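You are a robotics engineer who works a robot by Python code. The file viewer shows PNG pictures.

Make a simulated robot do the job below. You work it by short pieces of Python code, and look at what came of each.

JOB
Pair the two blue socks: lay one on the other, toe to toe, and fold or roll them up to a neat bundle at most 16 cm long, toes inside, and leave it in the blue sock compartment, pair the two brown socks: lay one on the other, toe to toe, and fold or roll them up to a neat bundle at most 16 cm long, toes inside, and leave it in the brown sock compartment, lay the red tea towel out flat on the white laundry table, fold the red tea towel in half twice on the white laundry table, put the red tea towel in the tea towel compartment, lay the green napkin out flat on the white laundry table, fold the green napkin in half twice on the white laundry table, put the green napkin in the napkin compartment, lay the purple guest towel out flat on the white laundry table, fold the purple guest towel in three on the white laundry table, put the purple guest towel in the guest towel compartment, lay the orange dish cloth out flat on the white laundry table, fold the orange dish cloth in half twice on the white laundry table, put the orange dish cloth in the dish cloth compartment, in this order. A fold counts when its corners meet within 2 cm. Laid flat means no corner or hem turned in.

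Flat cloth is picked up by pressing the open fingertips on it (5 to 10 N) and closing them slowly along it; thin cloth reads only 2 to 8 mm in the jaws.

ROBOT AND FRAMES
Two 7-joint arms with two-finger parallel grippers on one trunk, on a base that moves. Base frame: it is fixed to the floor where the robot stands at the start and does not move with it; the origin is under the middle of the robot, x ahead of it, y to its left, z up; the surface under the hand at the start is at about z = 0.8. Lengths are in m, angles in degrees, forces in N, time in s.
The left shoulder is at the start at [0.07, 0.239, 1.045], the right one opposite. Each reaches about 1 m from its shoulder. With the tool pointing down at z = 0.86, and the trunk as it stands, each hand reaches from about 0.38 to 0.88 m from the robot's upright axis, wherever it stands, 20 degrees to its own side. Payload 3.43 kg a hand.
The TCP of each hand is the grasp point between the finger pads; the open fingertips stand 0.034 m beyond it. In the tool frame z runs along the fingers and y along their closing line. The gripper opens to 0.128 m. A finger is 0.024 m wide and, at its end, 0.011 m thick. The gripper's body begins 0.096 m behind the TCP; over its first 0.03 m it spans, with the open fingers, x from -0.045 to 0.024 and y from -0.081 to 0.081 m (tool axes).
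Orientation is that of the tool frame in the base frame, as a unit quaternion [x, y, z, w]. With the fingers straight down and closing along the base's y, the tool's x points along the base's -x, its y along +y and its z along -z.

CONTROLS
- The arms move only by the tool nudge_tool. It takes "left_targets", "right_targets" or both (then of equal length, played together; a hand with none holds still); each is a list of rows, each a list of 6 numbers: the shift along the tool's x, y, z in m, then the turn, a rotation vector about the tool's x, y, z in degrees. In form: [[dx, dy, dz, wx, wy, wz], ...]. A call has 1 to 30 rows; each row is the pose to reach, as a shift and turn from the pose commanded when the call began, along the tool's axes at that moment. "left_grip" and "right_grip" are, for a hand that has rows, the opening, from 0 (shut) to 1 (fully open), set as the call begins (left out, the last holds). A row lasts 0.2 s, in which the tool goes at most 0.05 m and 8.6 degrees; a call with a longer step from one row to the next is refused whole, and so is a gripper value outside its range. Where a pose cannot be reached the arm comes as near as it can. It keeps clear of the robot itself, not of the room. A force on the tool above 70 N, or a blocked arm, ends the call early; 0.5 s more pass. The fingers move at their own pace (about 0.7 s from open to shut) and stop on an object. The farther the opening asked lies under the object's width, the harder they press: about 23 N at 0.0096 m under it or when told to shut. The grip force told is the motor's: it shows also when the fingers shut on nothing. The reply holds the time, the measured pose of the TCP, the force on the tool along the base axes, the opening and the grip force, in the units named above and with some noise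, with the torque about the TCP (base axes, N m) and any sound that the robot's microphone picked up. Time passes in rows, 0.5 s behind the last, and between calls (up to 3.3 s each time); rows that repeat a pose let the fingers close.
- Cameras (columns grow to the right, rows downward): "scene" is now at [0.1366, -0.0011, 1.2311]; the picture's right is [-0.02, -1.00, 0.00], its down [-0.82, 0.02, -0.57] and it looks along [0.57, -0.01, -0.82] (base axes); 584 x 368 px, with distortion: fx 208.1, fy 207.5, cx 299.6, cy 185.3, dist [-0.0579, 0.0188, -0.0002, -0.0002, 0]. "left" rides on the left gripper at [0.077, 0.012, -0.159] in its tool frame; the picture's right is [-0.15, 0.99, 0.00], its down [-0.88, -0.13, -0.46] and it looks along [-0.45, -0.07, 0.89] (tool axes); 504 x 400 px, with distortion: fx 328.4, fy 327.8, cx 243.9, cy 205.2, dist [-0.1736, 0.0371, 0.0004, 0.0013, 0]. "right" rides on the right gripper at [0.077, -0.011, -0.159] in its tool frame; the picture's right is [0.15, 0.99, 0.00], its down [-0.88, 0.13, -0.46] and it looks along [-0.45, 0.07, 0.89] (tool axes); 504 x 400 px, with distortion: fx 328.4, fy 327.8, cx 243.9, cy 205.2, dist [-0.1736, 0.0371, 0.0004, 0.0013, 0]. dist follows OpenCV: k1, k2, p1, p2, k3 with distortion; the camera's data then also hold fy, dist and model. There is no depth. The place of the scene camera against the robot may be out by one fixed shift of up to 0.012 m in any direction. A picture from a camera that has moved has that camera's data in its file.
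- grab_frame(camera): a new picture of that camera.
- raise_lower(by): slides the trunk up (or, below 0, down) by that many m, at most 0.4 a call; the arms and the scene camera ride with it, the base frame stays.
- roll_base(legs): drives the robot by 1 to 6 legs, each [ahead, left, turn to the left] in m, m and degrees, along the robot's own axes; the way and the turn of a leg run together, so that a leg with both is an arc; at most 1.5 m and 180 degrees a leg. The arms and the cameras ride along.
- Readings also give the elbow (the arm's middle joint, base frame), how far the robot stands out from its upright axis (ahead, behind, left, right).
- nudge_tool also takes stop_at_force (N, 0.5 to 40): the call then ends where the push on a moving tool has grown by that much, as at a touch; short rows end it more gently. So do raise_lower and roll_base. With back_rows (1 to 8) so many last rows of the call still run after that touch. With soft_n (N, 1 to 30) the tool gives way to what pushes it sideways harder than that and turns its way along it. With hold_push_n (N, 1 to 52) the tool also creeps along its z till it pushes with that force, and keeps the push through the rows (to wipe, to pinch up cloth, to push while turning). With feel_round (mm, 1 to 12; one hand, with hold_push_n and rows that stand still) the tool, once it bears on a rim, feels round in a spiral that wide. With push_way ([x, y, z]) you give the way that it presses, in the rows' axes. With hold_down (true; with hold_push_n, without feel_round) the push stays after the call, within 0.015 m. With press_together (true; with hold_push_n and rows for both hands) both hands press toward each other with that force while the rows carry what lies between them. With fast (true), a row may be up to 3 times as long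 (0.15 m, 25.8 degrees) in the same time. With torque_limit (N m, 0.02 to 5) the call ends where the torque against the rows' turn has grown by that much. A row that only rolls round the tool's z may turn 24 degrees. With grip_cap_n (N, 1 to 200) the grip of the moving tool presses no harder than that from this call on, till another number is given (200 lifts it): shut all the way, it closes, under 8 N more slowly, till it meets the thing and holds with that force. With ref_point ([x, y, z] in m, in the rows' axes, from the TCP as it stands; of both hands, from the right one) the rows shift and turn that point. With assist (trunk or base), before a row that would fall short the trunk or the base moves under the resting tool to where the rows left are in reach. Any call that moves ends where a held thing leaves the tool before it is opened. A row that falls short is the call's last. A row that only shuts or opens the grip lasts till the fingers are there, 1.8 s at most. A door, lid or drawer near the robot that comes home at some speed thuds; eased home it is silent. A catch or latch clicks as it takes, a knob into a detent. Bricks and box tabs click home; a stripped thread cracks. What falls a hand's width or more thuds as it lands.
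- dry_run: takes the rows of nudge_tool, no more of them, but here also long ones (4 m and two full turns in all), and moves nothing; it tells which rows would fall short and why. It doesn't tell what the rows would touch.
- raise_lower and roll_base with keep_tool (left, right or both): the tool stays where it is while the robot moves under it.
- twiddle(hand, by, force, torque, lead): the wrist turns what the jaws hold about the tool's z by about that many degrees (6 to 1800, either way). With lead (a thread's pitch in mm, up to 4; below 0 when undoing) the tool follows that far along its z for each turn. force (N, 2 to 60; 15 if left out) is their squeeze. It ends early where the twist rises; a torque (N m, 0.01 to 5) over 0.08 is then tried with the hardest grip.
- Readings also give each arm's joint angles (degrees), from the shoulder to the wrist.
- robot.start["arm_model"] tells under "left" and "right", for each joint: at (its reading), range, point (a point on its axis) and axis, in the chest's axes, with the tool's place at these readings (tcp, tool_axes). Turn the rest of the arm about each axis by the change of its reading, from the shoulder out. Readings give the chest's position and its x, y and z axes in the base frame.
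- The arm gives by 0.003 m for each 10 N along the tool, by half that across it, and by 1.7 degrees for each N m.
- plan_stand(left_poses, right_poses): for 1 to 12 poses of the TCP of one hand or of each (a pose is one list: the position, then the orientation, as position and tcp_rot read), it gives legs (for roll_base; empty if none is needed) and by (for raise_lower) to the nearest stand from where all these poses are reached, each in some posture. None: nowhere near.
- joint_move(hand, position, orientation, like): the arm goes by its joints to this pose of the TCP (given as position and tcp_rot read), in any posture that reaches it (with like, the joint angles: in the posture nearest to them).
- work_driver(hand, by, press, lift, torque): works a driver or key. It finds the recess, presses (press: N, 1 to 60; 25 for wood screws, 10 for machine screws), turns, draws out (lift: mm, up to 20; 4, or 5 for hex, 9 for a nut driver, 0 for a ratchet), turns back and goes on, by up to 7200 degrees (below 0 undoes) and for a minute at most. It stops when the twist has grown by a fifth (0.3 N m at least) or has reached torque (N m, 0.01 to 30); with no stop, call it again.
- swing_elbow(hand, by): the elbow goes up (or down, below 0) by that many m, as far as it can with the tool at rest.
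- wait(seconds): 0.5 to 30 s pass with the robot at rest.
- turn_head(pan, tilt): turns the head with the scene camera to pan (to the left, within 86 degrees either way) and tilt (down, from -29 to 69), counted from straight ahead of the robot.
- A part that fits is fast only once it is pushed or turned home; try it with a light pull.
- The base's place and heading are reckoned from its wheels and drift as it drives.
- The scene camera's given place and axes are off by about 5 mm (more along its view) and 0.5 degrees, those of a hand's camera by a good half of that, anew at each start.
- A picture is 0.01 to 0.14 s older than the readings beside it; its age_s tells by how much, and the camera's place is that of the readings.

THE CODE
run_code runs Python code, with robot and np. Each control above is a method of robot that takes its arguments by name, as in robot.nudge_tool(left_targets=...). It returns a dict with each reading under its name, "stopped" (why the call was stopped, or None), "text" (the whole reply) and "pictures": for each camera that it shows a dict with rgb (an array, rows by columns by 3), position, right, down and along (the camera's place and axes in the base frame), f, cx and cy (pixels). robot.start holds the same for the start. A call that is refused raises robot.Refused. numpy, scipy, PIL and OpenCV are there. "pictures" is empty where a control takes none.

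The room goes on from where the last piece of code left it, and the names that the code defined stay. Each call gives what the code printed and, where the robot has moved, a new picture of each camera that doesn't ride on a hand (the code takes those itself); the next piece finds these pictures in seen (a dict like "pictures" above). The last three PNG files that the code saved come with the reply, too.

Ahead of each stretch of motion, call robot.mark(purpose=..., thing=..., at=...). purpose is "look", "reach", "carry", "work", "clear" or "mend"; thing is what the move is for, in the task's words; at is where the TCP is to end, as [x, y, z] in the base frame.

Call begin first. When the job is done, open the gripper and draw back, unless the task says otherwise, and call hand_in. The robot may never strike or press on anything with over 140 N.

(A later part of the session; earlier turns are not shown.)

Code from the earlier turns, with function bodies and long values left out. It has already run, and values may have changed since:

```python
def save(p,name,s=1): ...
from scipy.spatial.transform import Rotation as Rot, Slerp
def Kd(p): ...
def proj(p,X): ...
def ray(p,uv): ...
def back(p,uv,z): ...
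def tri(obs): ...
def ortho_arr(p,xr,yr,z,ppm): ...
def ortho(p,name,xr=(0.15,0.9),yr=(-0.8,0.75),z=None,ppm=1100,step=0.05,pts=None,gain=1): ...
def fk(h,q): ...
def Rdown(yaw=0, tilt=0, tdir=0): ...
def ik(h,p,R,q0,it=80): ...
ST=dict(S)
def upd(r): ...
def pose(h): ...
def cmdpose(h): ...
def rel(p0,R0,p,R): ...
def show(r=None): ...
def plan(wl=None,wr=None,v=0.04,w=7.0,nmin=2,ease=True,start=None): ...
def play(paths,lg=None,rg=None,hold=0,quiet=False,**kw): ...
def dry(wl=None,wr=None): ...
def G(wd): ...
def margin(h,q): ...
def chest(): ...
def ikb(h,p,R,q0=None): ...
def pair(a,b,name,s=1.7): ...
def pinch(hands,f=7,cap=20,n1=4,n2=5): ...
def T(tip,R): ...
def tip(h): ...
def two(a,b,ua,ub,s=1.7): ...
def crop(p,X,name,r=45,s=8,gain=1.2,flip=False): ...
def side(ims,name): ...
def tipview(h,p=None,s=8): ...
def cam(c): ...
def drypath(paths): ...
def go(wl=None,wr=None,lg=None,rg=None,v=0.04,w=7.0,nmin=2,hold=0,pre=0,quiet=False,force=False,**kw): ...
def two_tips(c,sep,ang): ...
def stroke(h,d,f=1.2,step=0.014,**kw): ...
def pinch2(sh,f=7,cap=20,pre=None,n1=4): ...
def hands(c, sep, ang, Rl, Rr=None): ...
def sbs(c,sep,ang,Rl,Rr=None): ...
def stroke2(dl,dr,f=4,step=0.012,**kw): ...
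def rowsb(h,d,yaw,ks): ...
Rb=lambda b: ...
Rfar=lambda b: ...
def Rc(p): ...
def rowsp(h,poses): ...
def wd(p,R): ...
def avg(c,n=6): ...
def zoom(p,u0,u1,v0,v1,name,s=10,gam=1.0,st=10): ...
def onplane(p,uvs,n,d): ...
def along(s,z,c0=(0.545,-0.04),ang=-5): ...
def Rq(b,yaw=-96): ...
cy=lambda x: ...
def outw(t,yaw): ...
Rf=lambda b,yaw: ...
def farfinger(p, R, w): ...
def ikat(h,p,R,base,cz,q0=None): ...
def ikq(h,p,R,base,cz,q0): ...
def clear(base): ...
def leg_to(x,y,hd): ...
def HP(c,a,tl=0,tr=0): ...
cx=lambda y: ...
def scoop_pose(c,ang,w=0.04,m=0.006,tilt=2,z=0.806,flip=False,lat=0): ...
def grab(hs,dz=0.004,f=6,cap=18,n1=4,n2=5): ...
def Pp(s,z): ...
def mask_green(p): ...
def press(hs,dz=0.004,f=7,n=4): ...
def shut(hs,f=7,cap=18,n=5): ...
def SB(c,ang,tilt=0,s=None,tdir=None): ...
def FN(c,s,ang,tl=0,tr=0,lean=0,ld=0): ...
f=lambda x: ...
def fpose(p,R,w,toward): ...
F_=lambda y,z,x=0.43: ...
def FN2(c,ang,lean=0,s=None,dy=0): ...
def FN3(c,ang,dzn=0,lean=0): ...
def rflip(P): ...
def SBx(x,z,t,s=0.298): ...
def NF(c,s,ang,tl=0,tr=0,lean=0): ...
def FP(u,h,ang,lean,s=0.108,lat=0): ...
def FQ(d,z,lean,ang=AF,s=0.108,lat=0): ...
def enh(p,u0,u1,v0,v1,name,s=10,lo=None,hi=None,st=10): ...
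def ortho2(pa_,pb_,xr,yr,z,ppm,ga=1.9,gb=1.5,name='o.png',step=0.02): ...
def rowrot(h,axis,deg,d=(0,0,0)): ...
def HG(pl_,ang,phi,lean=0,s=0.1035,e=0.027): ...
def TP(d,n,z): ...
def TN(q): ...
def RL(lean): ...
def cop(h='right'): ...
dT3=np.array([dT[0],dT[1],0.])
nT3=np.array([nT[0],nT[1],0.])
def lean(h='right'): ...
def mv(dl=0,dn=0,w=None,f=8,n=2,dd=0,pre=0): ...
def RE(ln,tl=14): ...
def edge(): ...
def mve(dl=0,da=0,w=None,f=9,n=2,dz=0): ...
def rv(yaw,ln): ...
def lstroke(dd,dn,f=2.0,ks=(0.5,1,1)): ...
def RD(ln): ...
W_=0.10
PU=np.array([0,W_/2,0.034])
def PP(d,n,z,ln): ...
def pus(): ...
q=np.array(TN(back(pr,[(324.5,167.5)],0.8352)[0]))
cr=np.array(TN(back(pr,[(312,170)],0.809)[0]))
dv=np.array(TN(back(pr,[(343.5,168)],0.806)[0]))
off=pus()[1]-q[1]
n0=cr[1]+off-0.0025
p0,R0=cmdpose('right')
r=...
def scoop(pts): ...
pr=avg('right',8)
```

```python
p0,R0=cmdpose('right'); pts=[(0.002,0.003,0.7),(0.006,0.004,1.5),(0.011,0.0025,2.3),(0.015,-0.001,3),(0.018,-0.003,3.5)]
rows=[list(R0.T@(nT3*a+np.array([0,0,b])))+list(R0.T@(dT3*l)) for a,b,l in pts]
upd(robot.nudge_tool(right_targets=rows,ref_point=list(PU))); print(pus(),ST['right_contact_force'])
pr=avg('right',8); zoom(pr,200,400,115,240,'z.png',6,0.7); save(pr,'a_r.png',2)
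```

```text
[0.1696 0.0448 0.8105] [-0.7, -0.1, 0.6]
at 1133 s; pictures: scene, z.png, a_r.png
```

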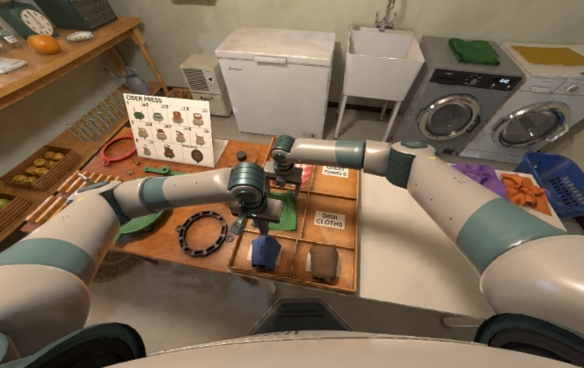

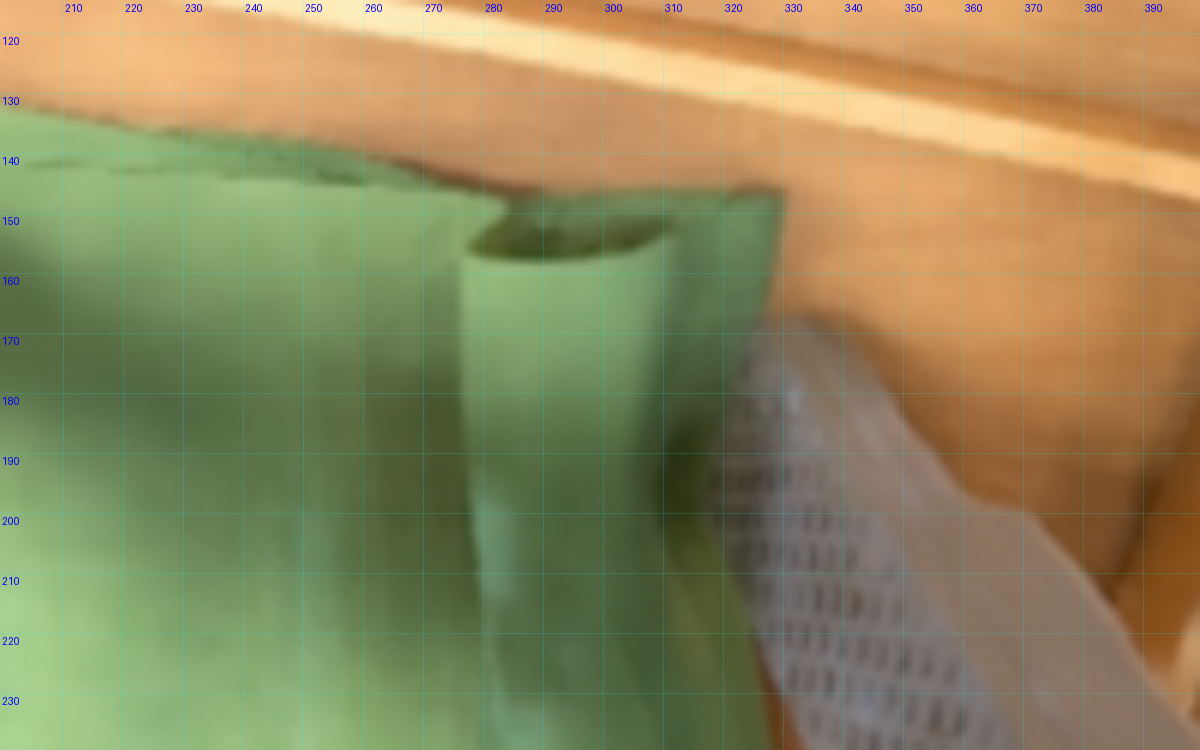

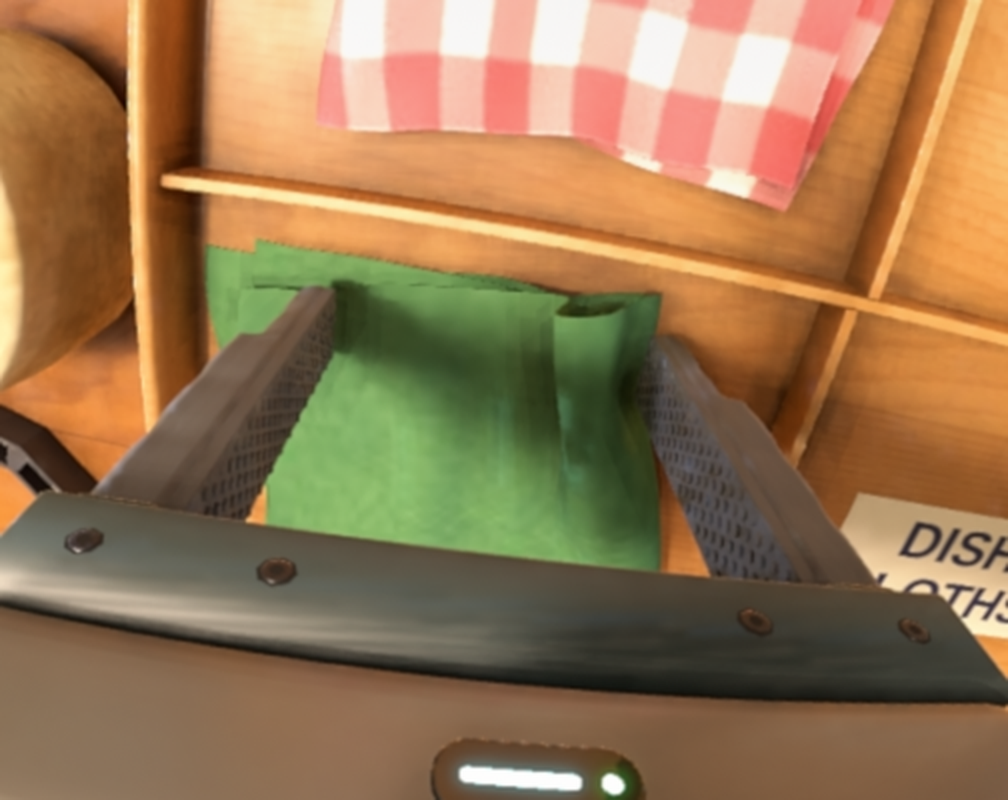

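```python
for uv,z in [((330,146),0.808),((104,124),0.8075),((128,120),0.8075)]: print(uv,np.round(TN(back(pr,[uv],z)[0]),4))
scoop([(-0.004,0.0),(-0.008,0.0),(-0.008,0.0)])
pr=avg('right',8); zoom(pr,200,400,115,240,'z.png',6,0.7); save(pr,'a_r.png',2)
```

```text
(330, 146) [0.1928 0.0443 0.808 ]
(104, 124) [0.1818 0.1953 0.8075]
(128, 120) [0.1871 0.1776 0.8075]
[0.1692 0.0384 0.8113] [0.5, 0.5, 0.0]
at 1134 s; pictures: scene, z.png, a_r.png
```

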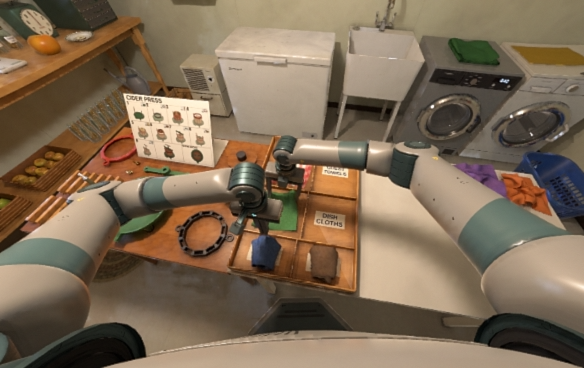

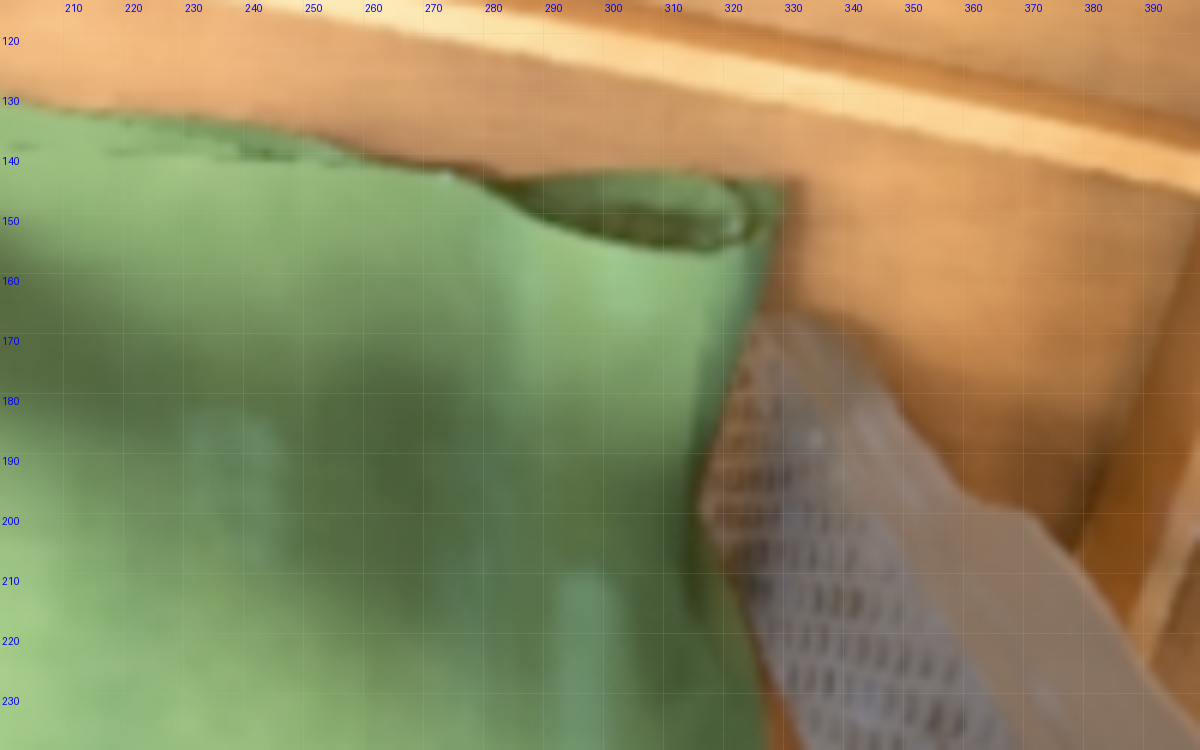

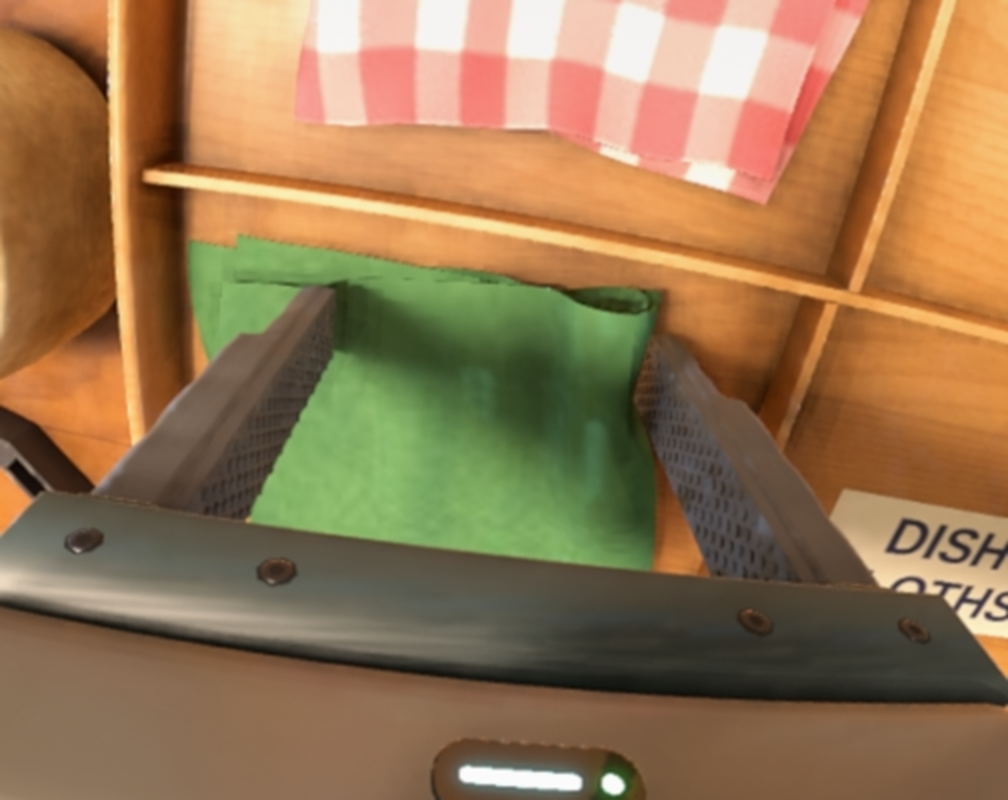

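```python
def fing():
    p,R=pose('right'); w=ST['right_width']
    print('outer',np.round(TN(p+R@np.array([0,w/2+0.003,0.034])),4),'inner',np.round(TN(p+R@np.array([0,-w/2-0.003,0.034])),4),'w',w,ST['right_contact_force'])
fing()
p0,R0=cmdpose('right'); zi=(p0+R0@np.array([0,-0.053,0.034]))[2]; ang=np.degrees((zi-0.8098)/0.103); print(zi,ang)
upd(robot.nudge_tool(right_targets=[[0,0,0]+list(R0.T@(dT3*-ang*k)) for k in (0.6,1,1)],ref_point=list(PU))); fing()
pa_=avg('right',6); zoom(pa_,80,350,105,190,'z0.png',4,0.7)
upd(robot.nudge_tool(right_targets=[rowrot('right',dT3,0,nT3*0.0015)]*2,right_grip=G(0.112))); fing()
pr=avg('right',8); zoom(pr,80,350,105,190,'z.png',4,0.7)
```

```text
outer [0.1692 0.0354 0.811 ] inner [0.1687 0.1402 0.822 ] w 0.0994 [0.5, 0.5, 0.0]
0.8220005293642524 6.786784858224206
outer [0.1691 0.0344 0.8114] inner [0.1686 0.1398 0.8099] w 0.0994 [1.0, 0.1, 0.9]
outer [0.1682 0.0292 0.8134] inner [0.1676 0.1476 0.8114] w 0.1124 [0.0, -0.4, 0.7]
at 1135 s; pictures: scene, z0.png, z.png
```

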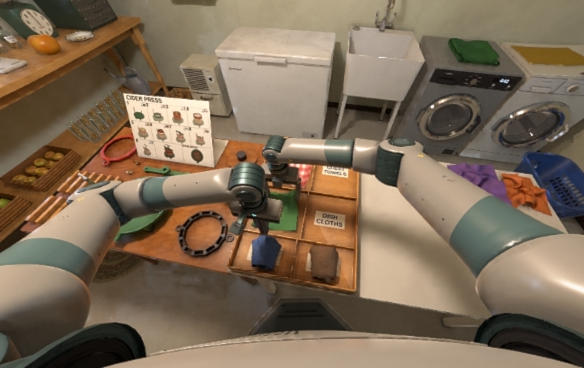

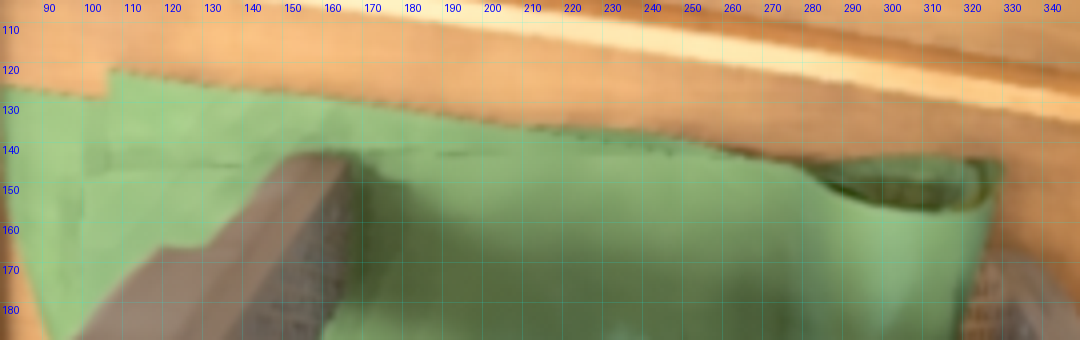

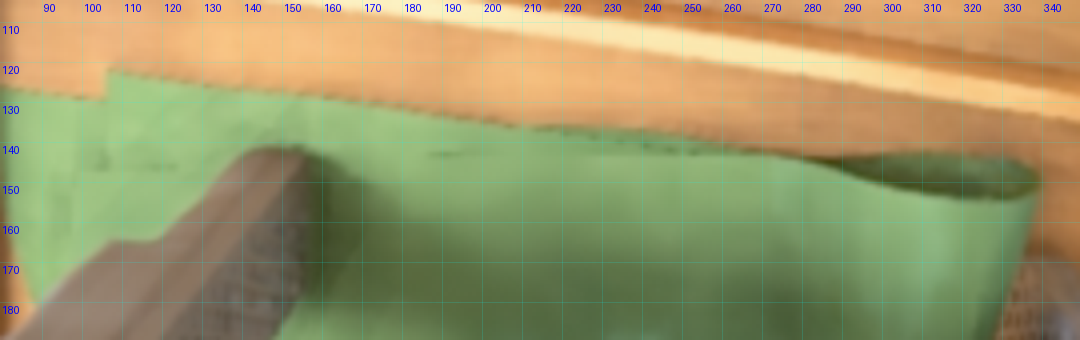

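```python
p0,R0=cmdpose('right')
upd(robot.nudge_tool(right_targets=[list(R0.T@np.array([0,0,-0.0024]))+[0,0,0]]*2)); fing()
upd(robot.nudge_tool(right_targets=[rowrot('right',dT3,0,nT3*0.003)]*2,right_grip=G(0.120))); fing()
pr=avg('right',8); zoom(pr,70,360,105,190,'z.png',4,0.7)
```

```text
outer [0.1698 0.0299 0.8111] inner [0.1692 0.1481 0.8091] w 0.1123 [0.6, -0.7, 1.4]
outer [0.1687 0.0288 0.8096] inner [0.1681 0.1549 0.808 ] w 0.1201 [0.0, -1.3, 2.0]
at 1136 s; pictures: scene, z.png
```

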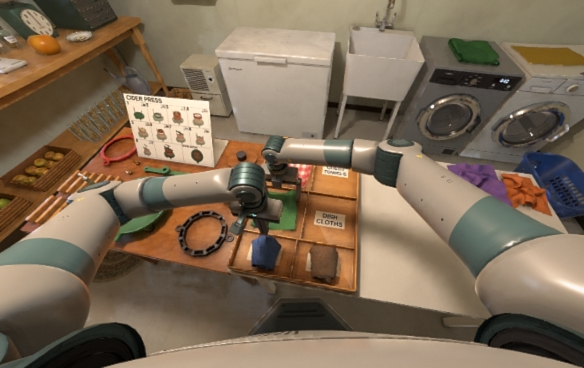

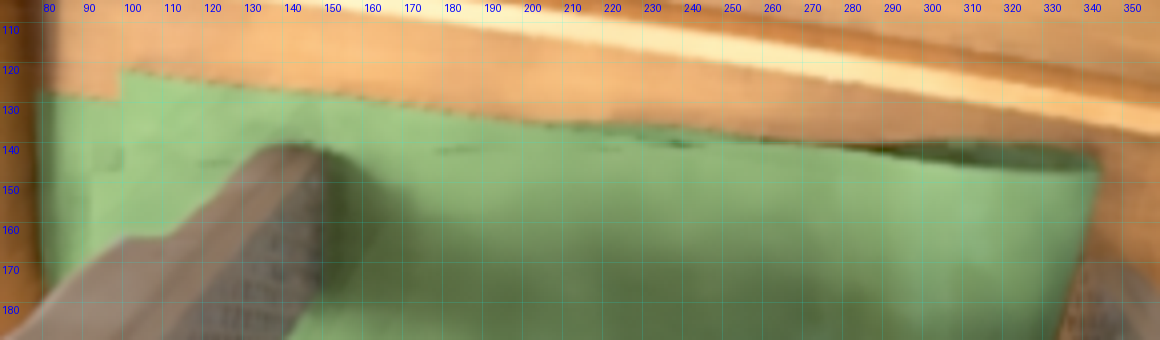

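```python
p0,R0=cmdpose('right')
upd(robot.nudge_tool(right_targets=[list(R0.T@np.array([0,0,0.0012]))+[0,0,0]]*2)); fing()
pa_=avg('right',6); zoom(pa_,60,360,105,190,'z0.png',4,0.7)
upd(robot.nudge_tool(right_targets=[rowrot('right',dT3,0,nT3*0.004)]*2,right_grip=1.0)); fing()
pr=avg('right',8); zoom(pr,60,360,105,190,'z.png',4,0.7); zoom(pr,60,130,105,175,'e.png',12,0.7)
```

```text
outer [0.1687 0.0287 0.8098] inner [0.1681 0.1549 0.8082] w 0.1202 [0.3, -0.6, 2.2]
outer [0.1696 0.0292 0.8116] inner [0.1692 0.1629 0.81  ] w 0.1277 [-0.3, -1.3, 1.7]
at 1138 s; pictures: scene, z0.png, z.png, e.png
```

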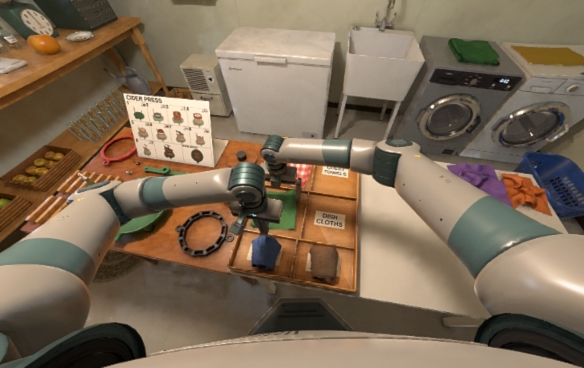

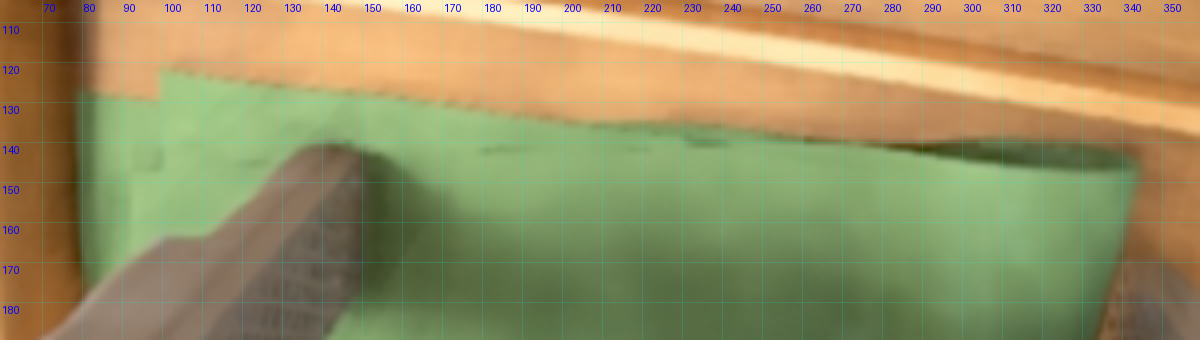

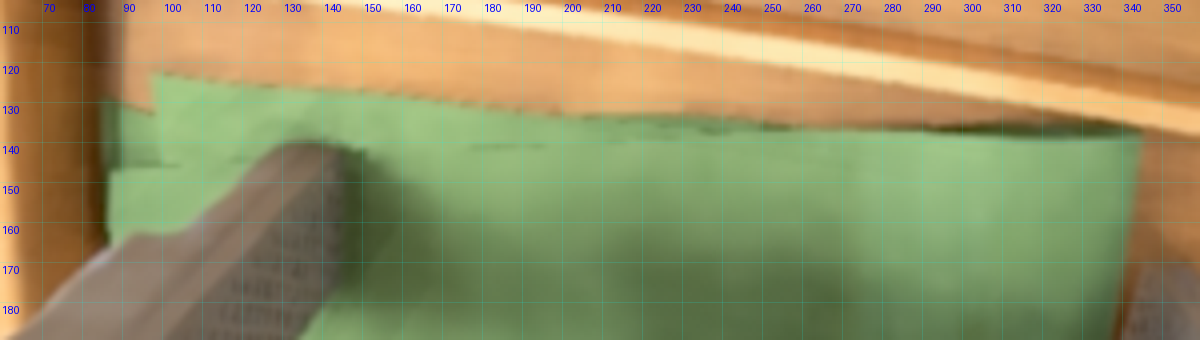

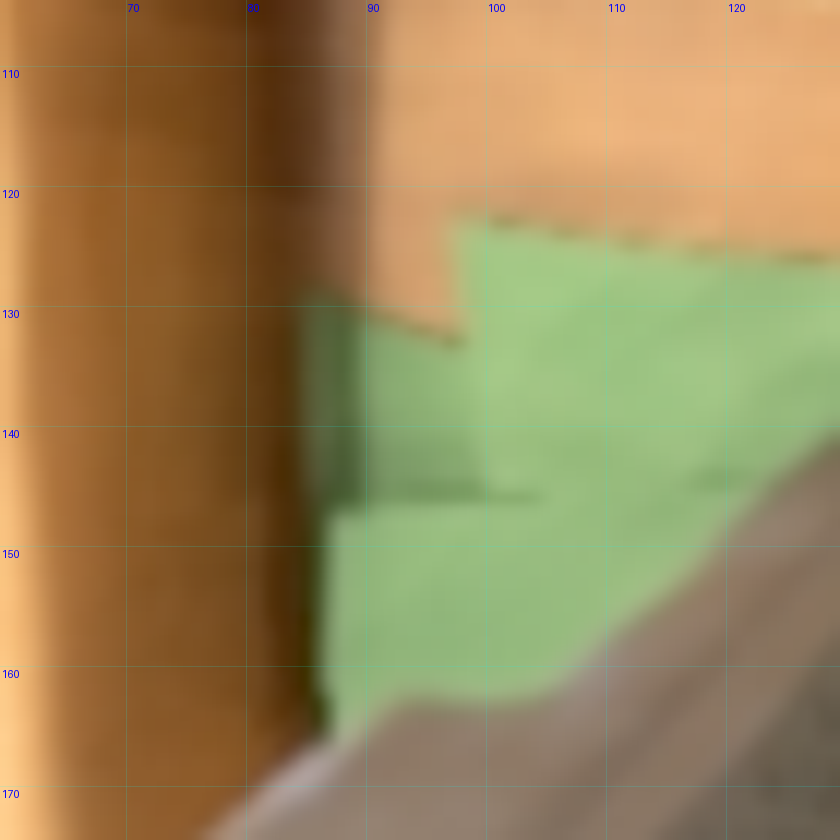

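```python
p0,R0=cmdpose('right')
upd(robot.nudge_tool(right_targets=[list(R0.T@(-nT3*k+np.array([0,0,-0.001])))+[0,0,0] for k in (0.007,0.014,0.014)])); fing()
p0,R0=cmdpose('right')
go(wr=[(p0+[0,0,0.013],R0)],v=0.02,quiet=True)
go(wr=[PP(0.168,0.014,0.822,2.5)],rg=G(W_),v=0.02,hold=1,quiet=True); fing()
pr=avg('right',8); zoom(pr,50,370,100,215,'z.png',4,0.7)
```

```text
outer [0.1688 0.0146 0.8112] inner [0.1683 0.1484 0.8102] w 0.1278 [-0.2, 0.9, 1.5]
outer [0.169  0.0089 0.8223] inner [0.1687 0.1149 0.8268] w 0.1001 [0.5, 0.2, 0.2]
at 1141 s; pictures: scene, z.png
```

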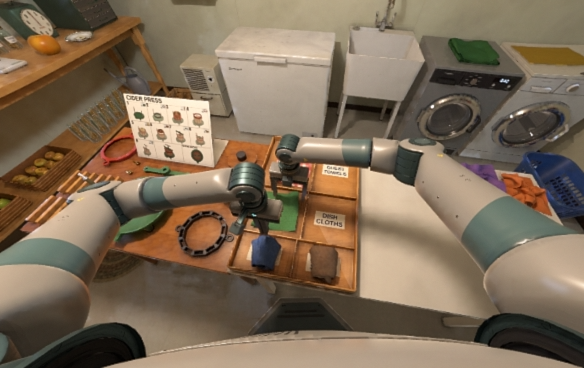

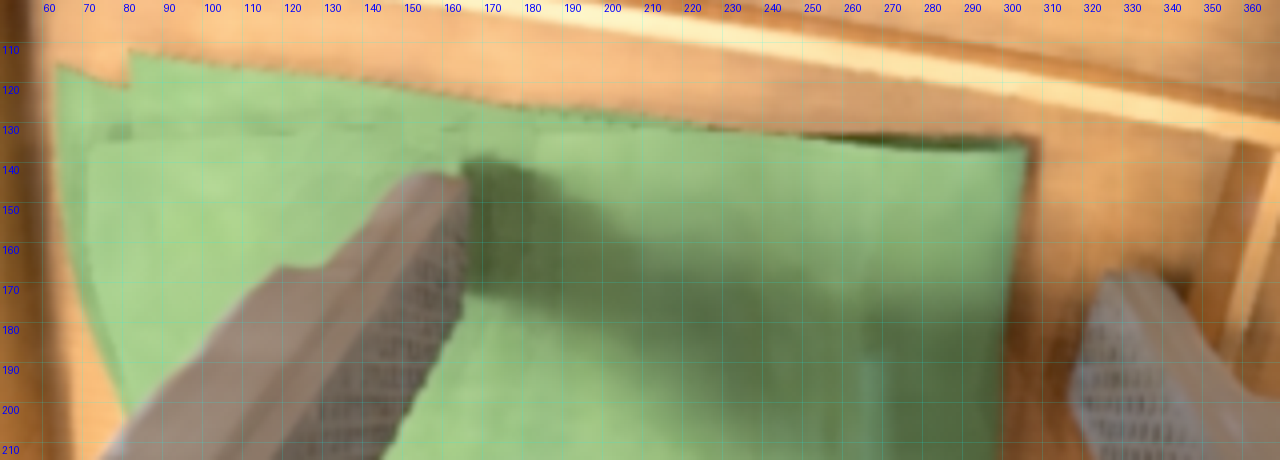

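```python
pr=avg('right',20); zoom(pr,52,112,102,152,'z0.png',18,0.9); enh(pr,52,112,102,152,'e.png',18); zoom(pr,220,320,120,160,'z.png',11,0.8)
def corners(p,uvs,z=0.808):
    Q=[np.array(TN(back(p,[uv],z)[0])) for uv in uvs]
    for uv,q in zip(uvs,Q): print(uv,np.round(q,4))
    print({(i,j):round(float(np.linalg.norm(Q[i]-Q[j])),4) for i in range(len(Q)) for j in range(i+1,len(Q))})
corners(pr,[(63.5,115.5),(81.5,112),(71.5,135)]); print(TN(back(pr,[(307,135)],0.809)[0]))
```

```text
(63.5, 115.5) [0.1853 0.1892 0.808 ]
(81.5, 112) [0.1892 0.1753 0.808 ]
(71.5, 135) [0.1719 0.1837 0.808 ]
{(0, 1): 0.0144, (0, 2): 0.0145, (1, 2): 0.0192}
(np.float64(0.196), np.float64(0.0234), np.float64(0.809))
at 1141 s; pictures: z0.png, e.png, z.png
```

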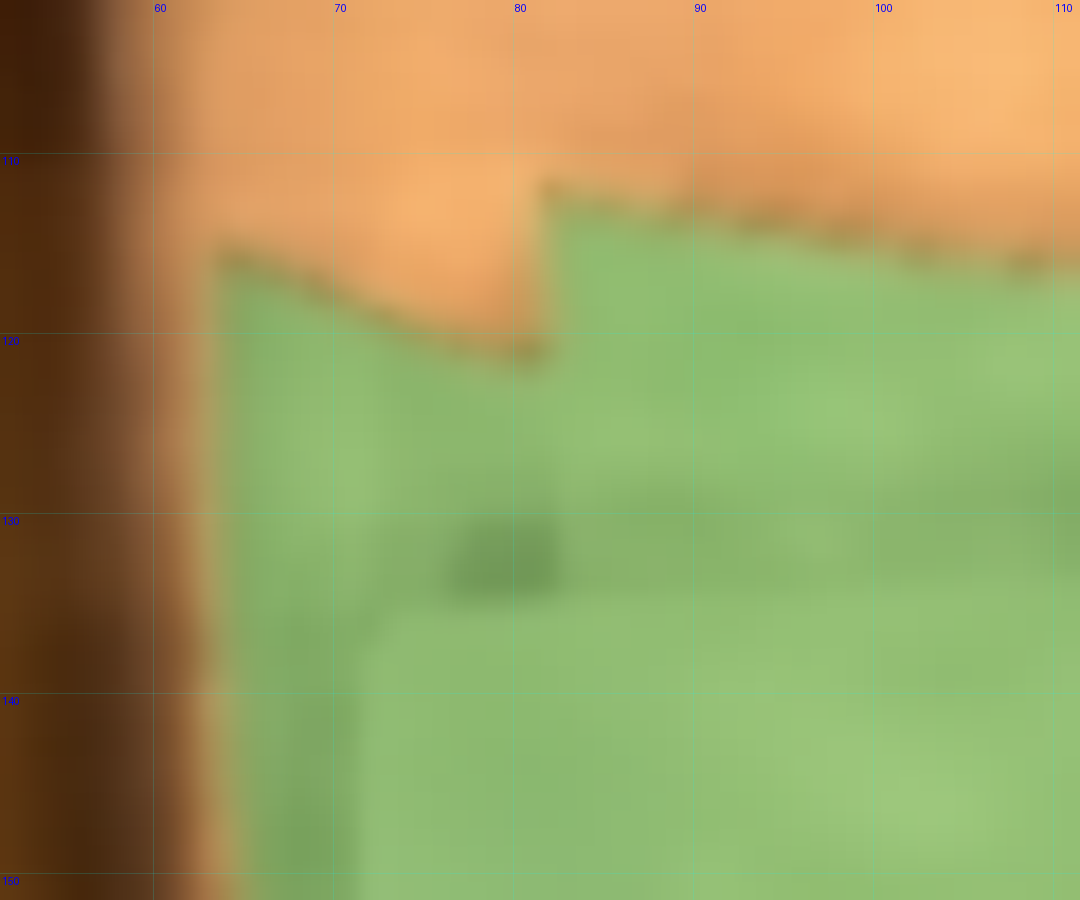

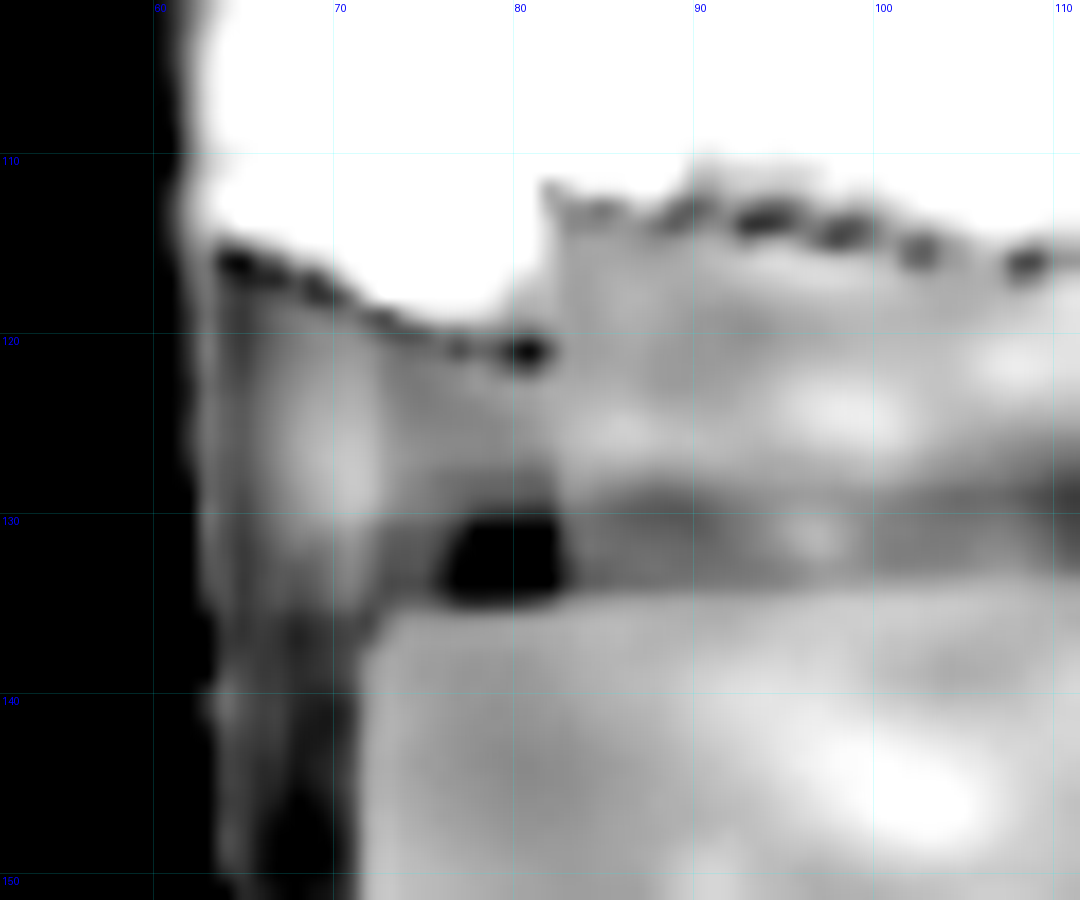

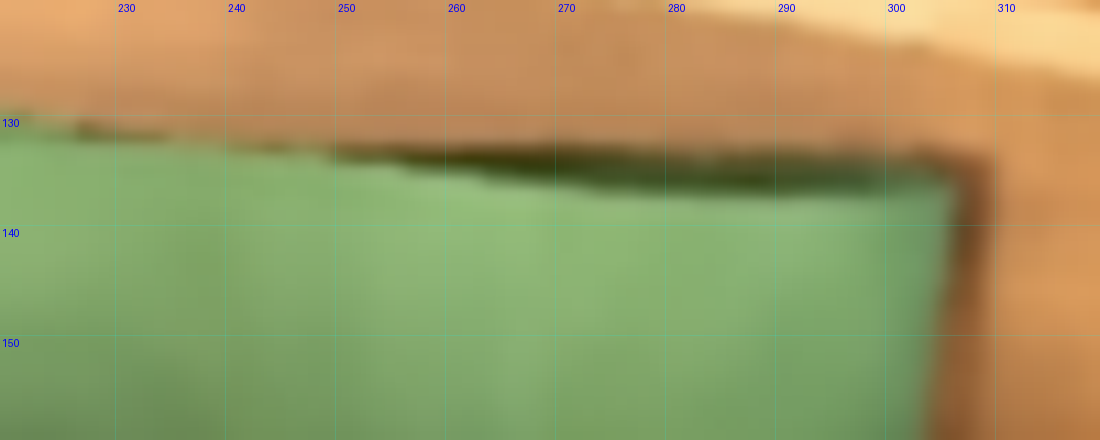

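```python
cr=np.array(TN(back(pr,[(301,172)],0.809)[0])); n0=cr[1]+0.0012-0.002; print(cr,n0)
go(wr=[PP(0.170,n0,0.812,2.5),PP(0.170,n0,0.8085,2.5)],v=0.015,quiet=True)
p0,R0=cmdpose('right')
r=upd(robot.nudge_tool(right_targets=[list(R0.T@np.array([0,0,-k]))+[0,0,0] for k in (0.002,0.004)],stop_at_force=1.5)); print(pus())
p0,R0=cmdpose('right'); pts=[(0.003,0,0),(0.005,0.002,0.5),(0.0075,0.005,1),(0.0105,0.008,2),(0.013,0.011,3),(0.015,0.014,3.5)]
rows=[list(R0.T@(nT3*a+np.array([0,0,b])))+list(R0.T@(dT3*l)) for a,b,l in pts]
upd(robot.nudge_tool(right_targets=rows,ref_point=list(PU))); print(pus(),ST['right_contact_force'])
pr=avg('right',8); zoom(pr,220,380,120,230,'z.png',7,0.7); zoom(pr,50,370,100,215,'z0.png',4,0.7)
```

```text
[0.1701 0.0215 0.809 ] 0.020699999999999996
[0.1701 0.0213 0.8076]
[0.1699 0.0358 0.8203] [0.2, 0.1, 0.6]
at 1144 s; pictures: scene, z.png, z0.png
```

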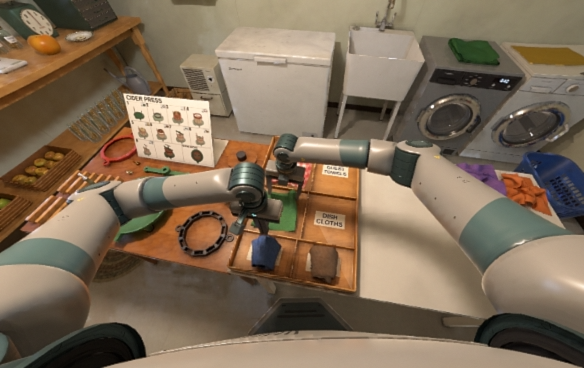

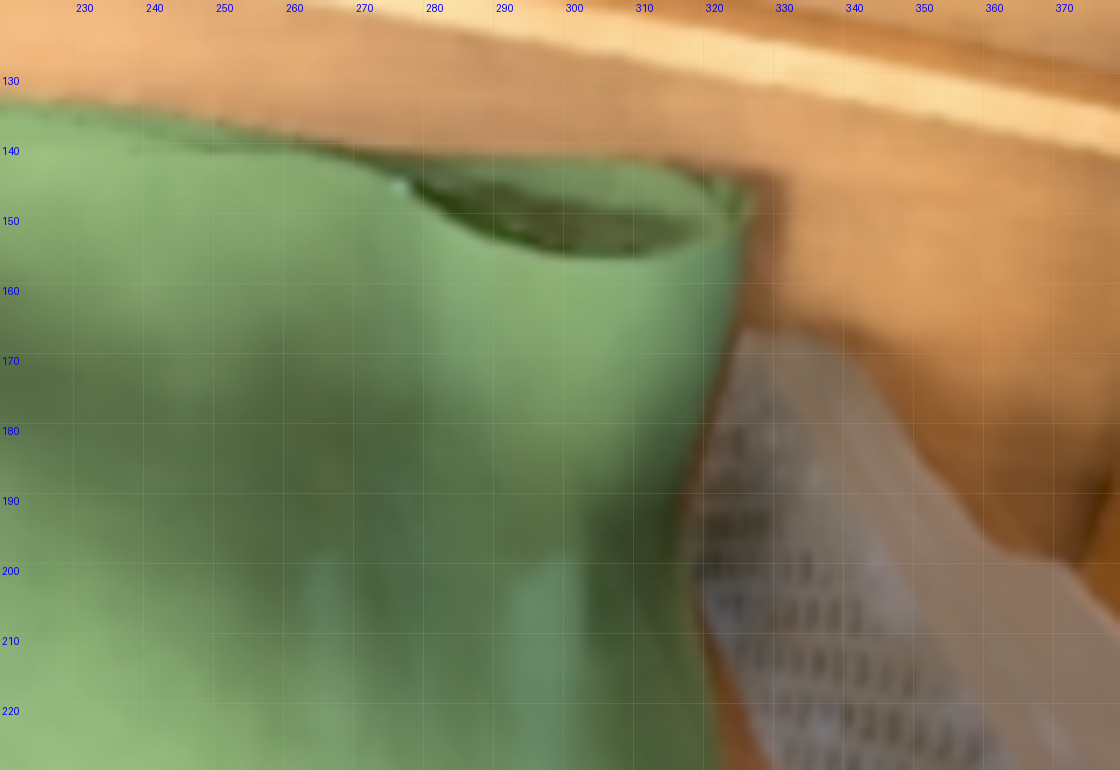

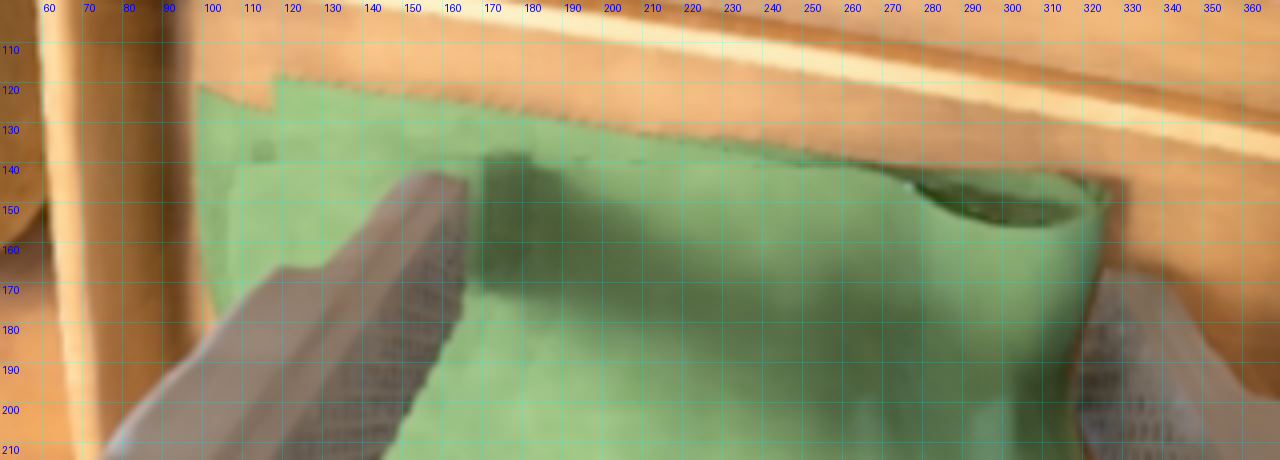

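```python
scoop([(0.001,0.004),(0.003,0.007),(0.007,0.008),(0.010,0.0075)])
pr=avg('right',8); zoom(pr,240,400,115,225,'z.png',7,0.7)
for uv,z in [((335,145),0.812)]: print(np.round(TN(back(pr,[uv],z)[0]),4))
```

```text
[0.1712 0.0456 0.8279] [0.1, -0.1, -0.6]
[0.1939 0.0379 0.812 ]
at 1146 s; pictures: scene, z.png
```

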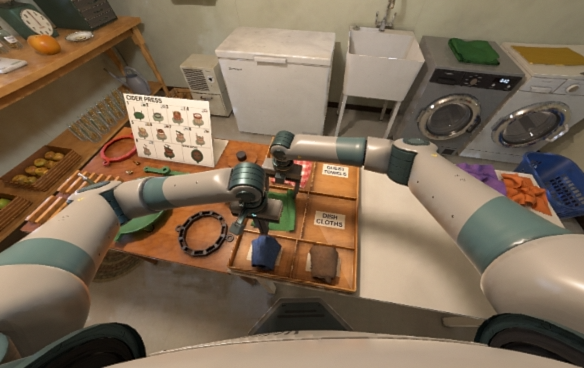

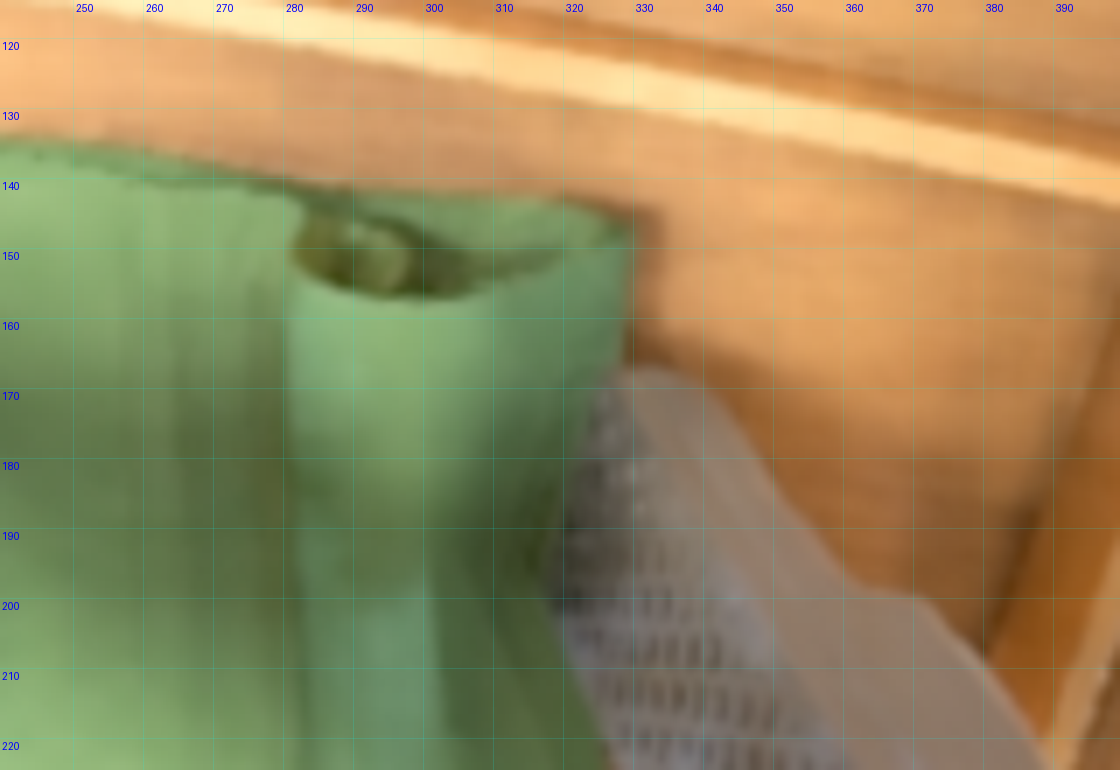

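```python
scoop([(0,-0.005),(-0.0005,-0.010),(-0.001,-0.015)])
pr=avg('right',8); zoom(pr,240,400,115,225,'z.png',7,0.7); save(pr,'a_r.png',2)
```

```text
[0.1721 0.0455 0.8138] [0.5, 0.4, -0.1]
at 1147 s; pictures: scene, z.png, a_r.png
```

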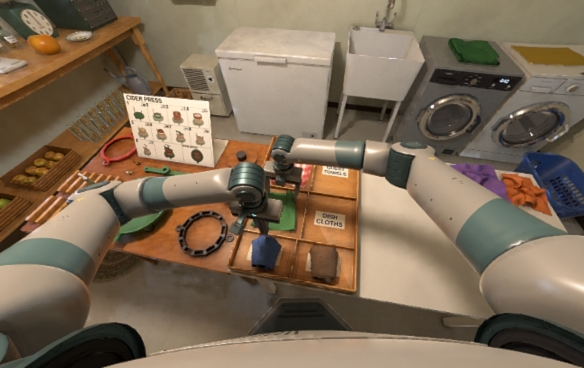

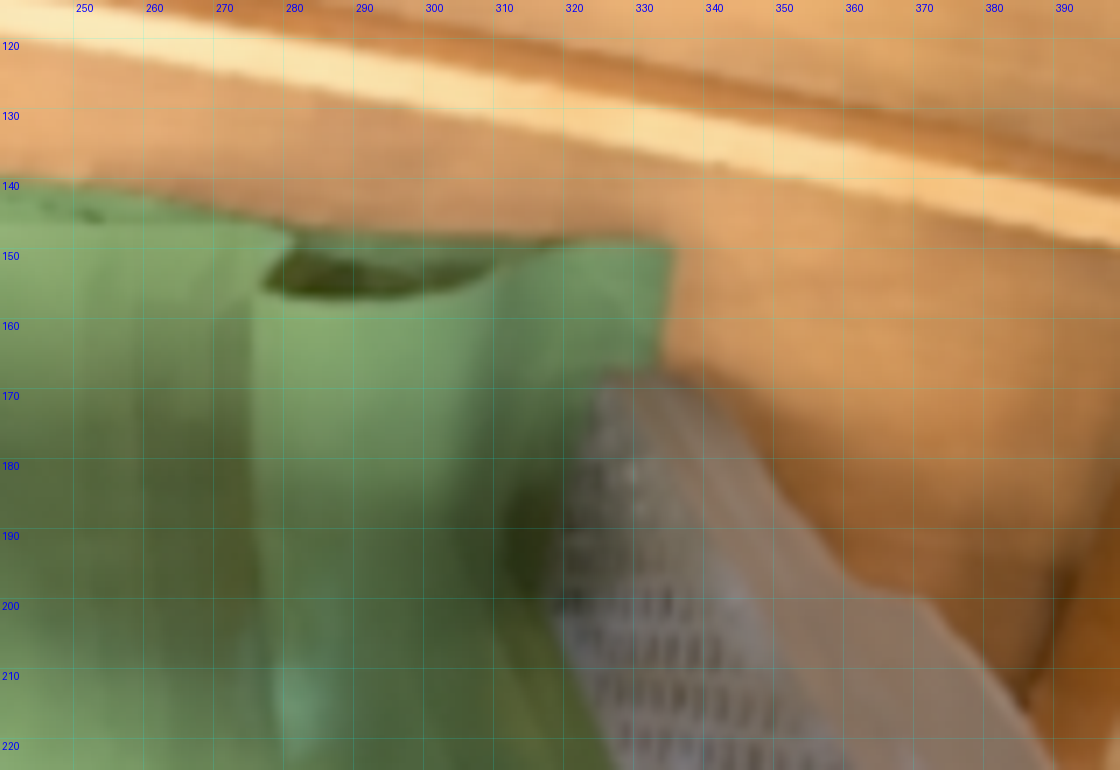

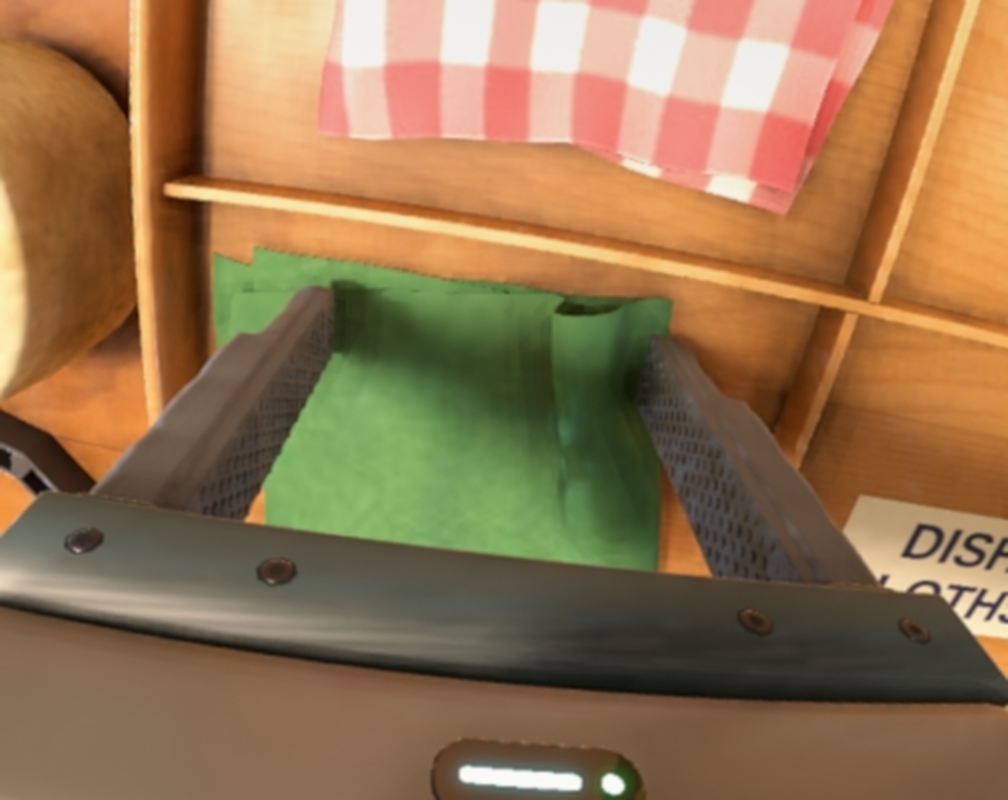

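```python
p0,R0=cmdpose('right'); pv=[0.012,0.053,0.034]
Rn=RE(1.2,7.0); w_=Rot.from_matrix(R0.T@Rn).as_rotvec(degrees=True); print(w_,lean())
rows=[list(R0.T@np.array([0,0,-0.005]))+list(w_*k) for k in (0.2,0.6,1,1,1)]
upd(robot.nudge_tool(right_targets=rows,hold_push_n=9,ref_point=pv,push_way=list(R0.T@np.array([0,0,-1.]))))
EP=np.array([0.012,0,0.034]); edge(); fing()
pr=avg('right',8); zoom(pr,70,370,105,215,'z.png',4,0.6)
```

```text
[-4.6742 -7.2695  0.1027] (np.float64(5.87), np.float64(0.28))
edge [0.1838 0.0956 0.8098] w 0.1001 F [-1.1  0.3  7.1] cop b,a 0.0068 -0.0599 lean -0.66
outer [0.1718 0.0426 0.8107] inner [0.172  0.1487 0.8119] w 0.1001 [-1.1, 0.3, 7.1]
at 1148 s; pictures: scene, z.png
```

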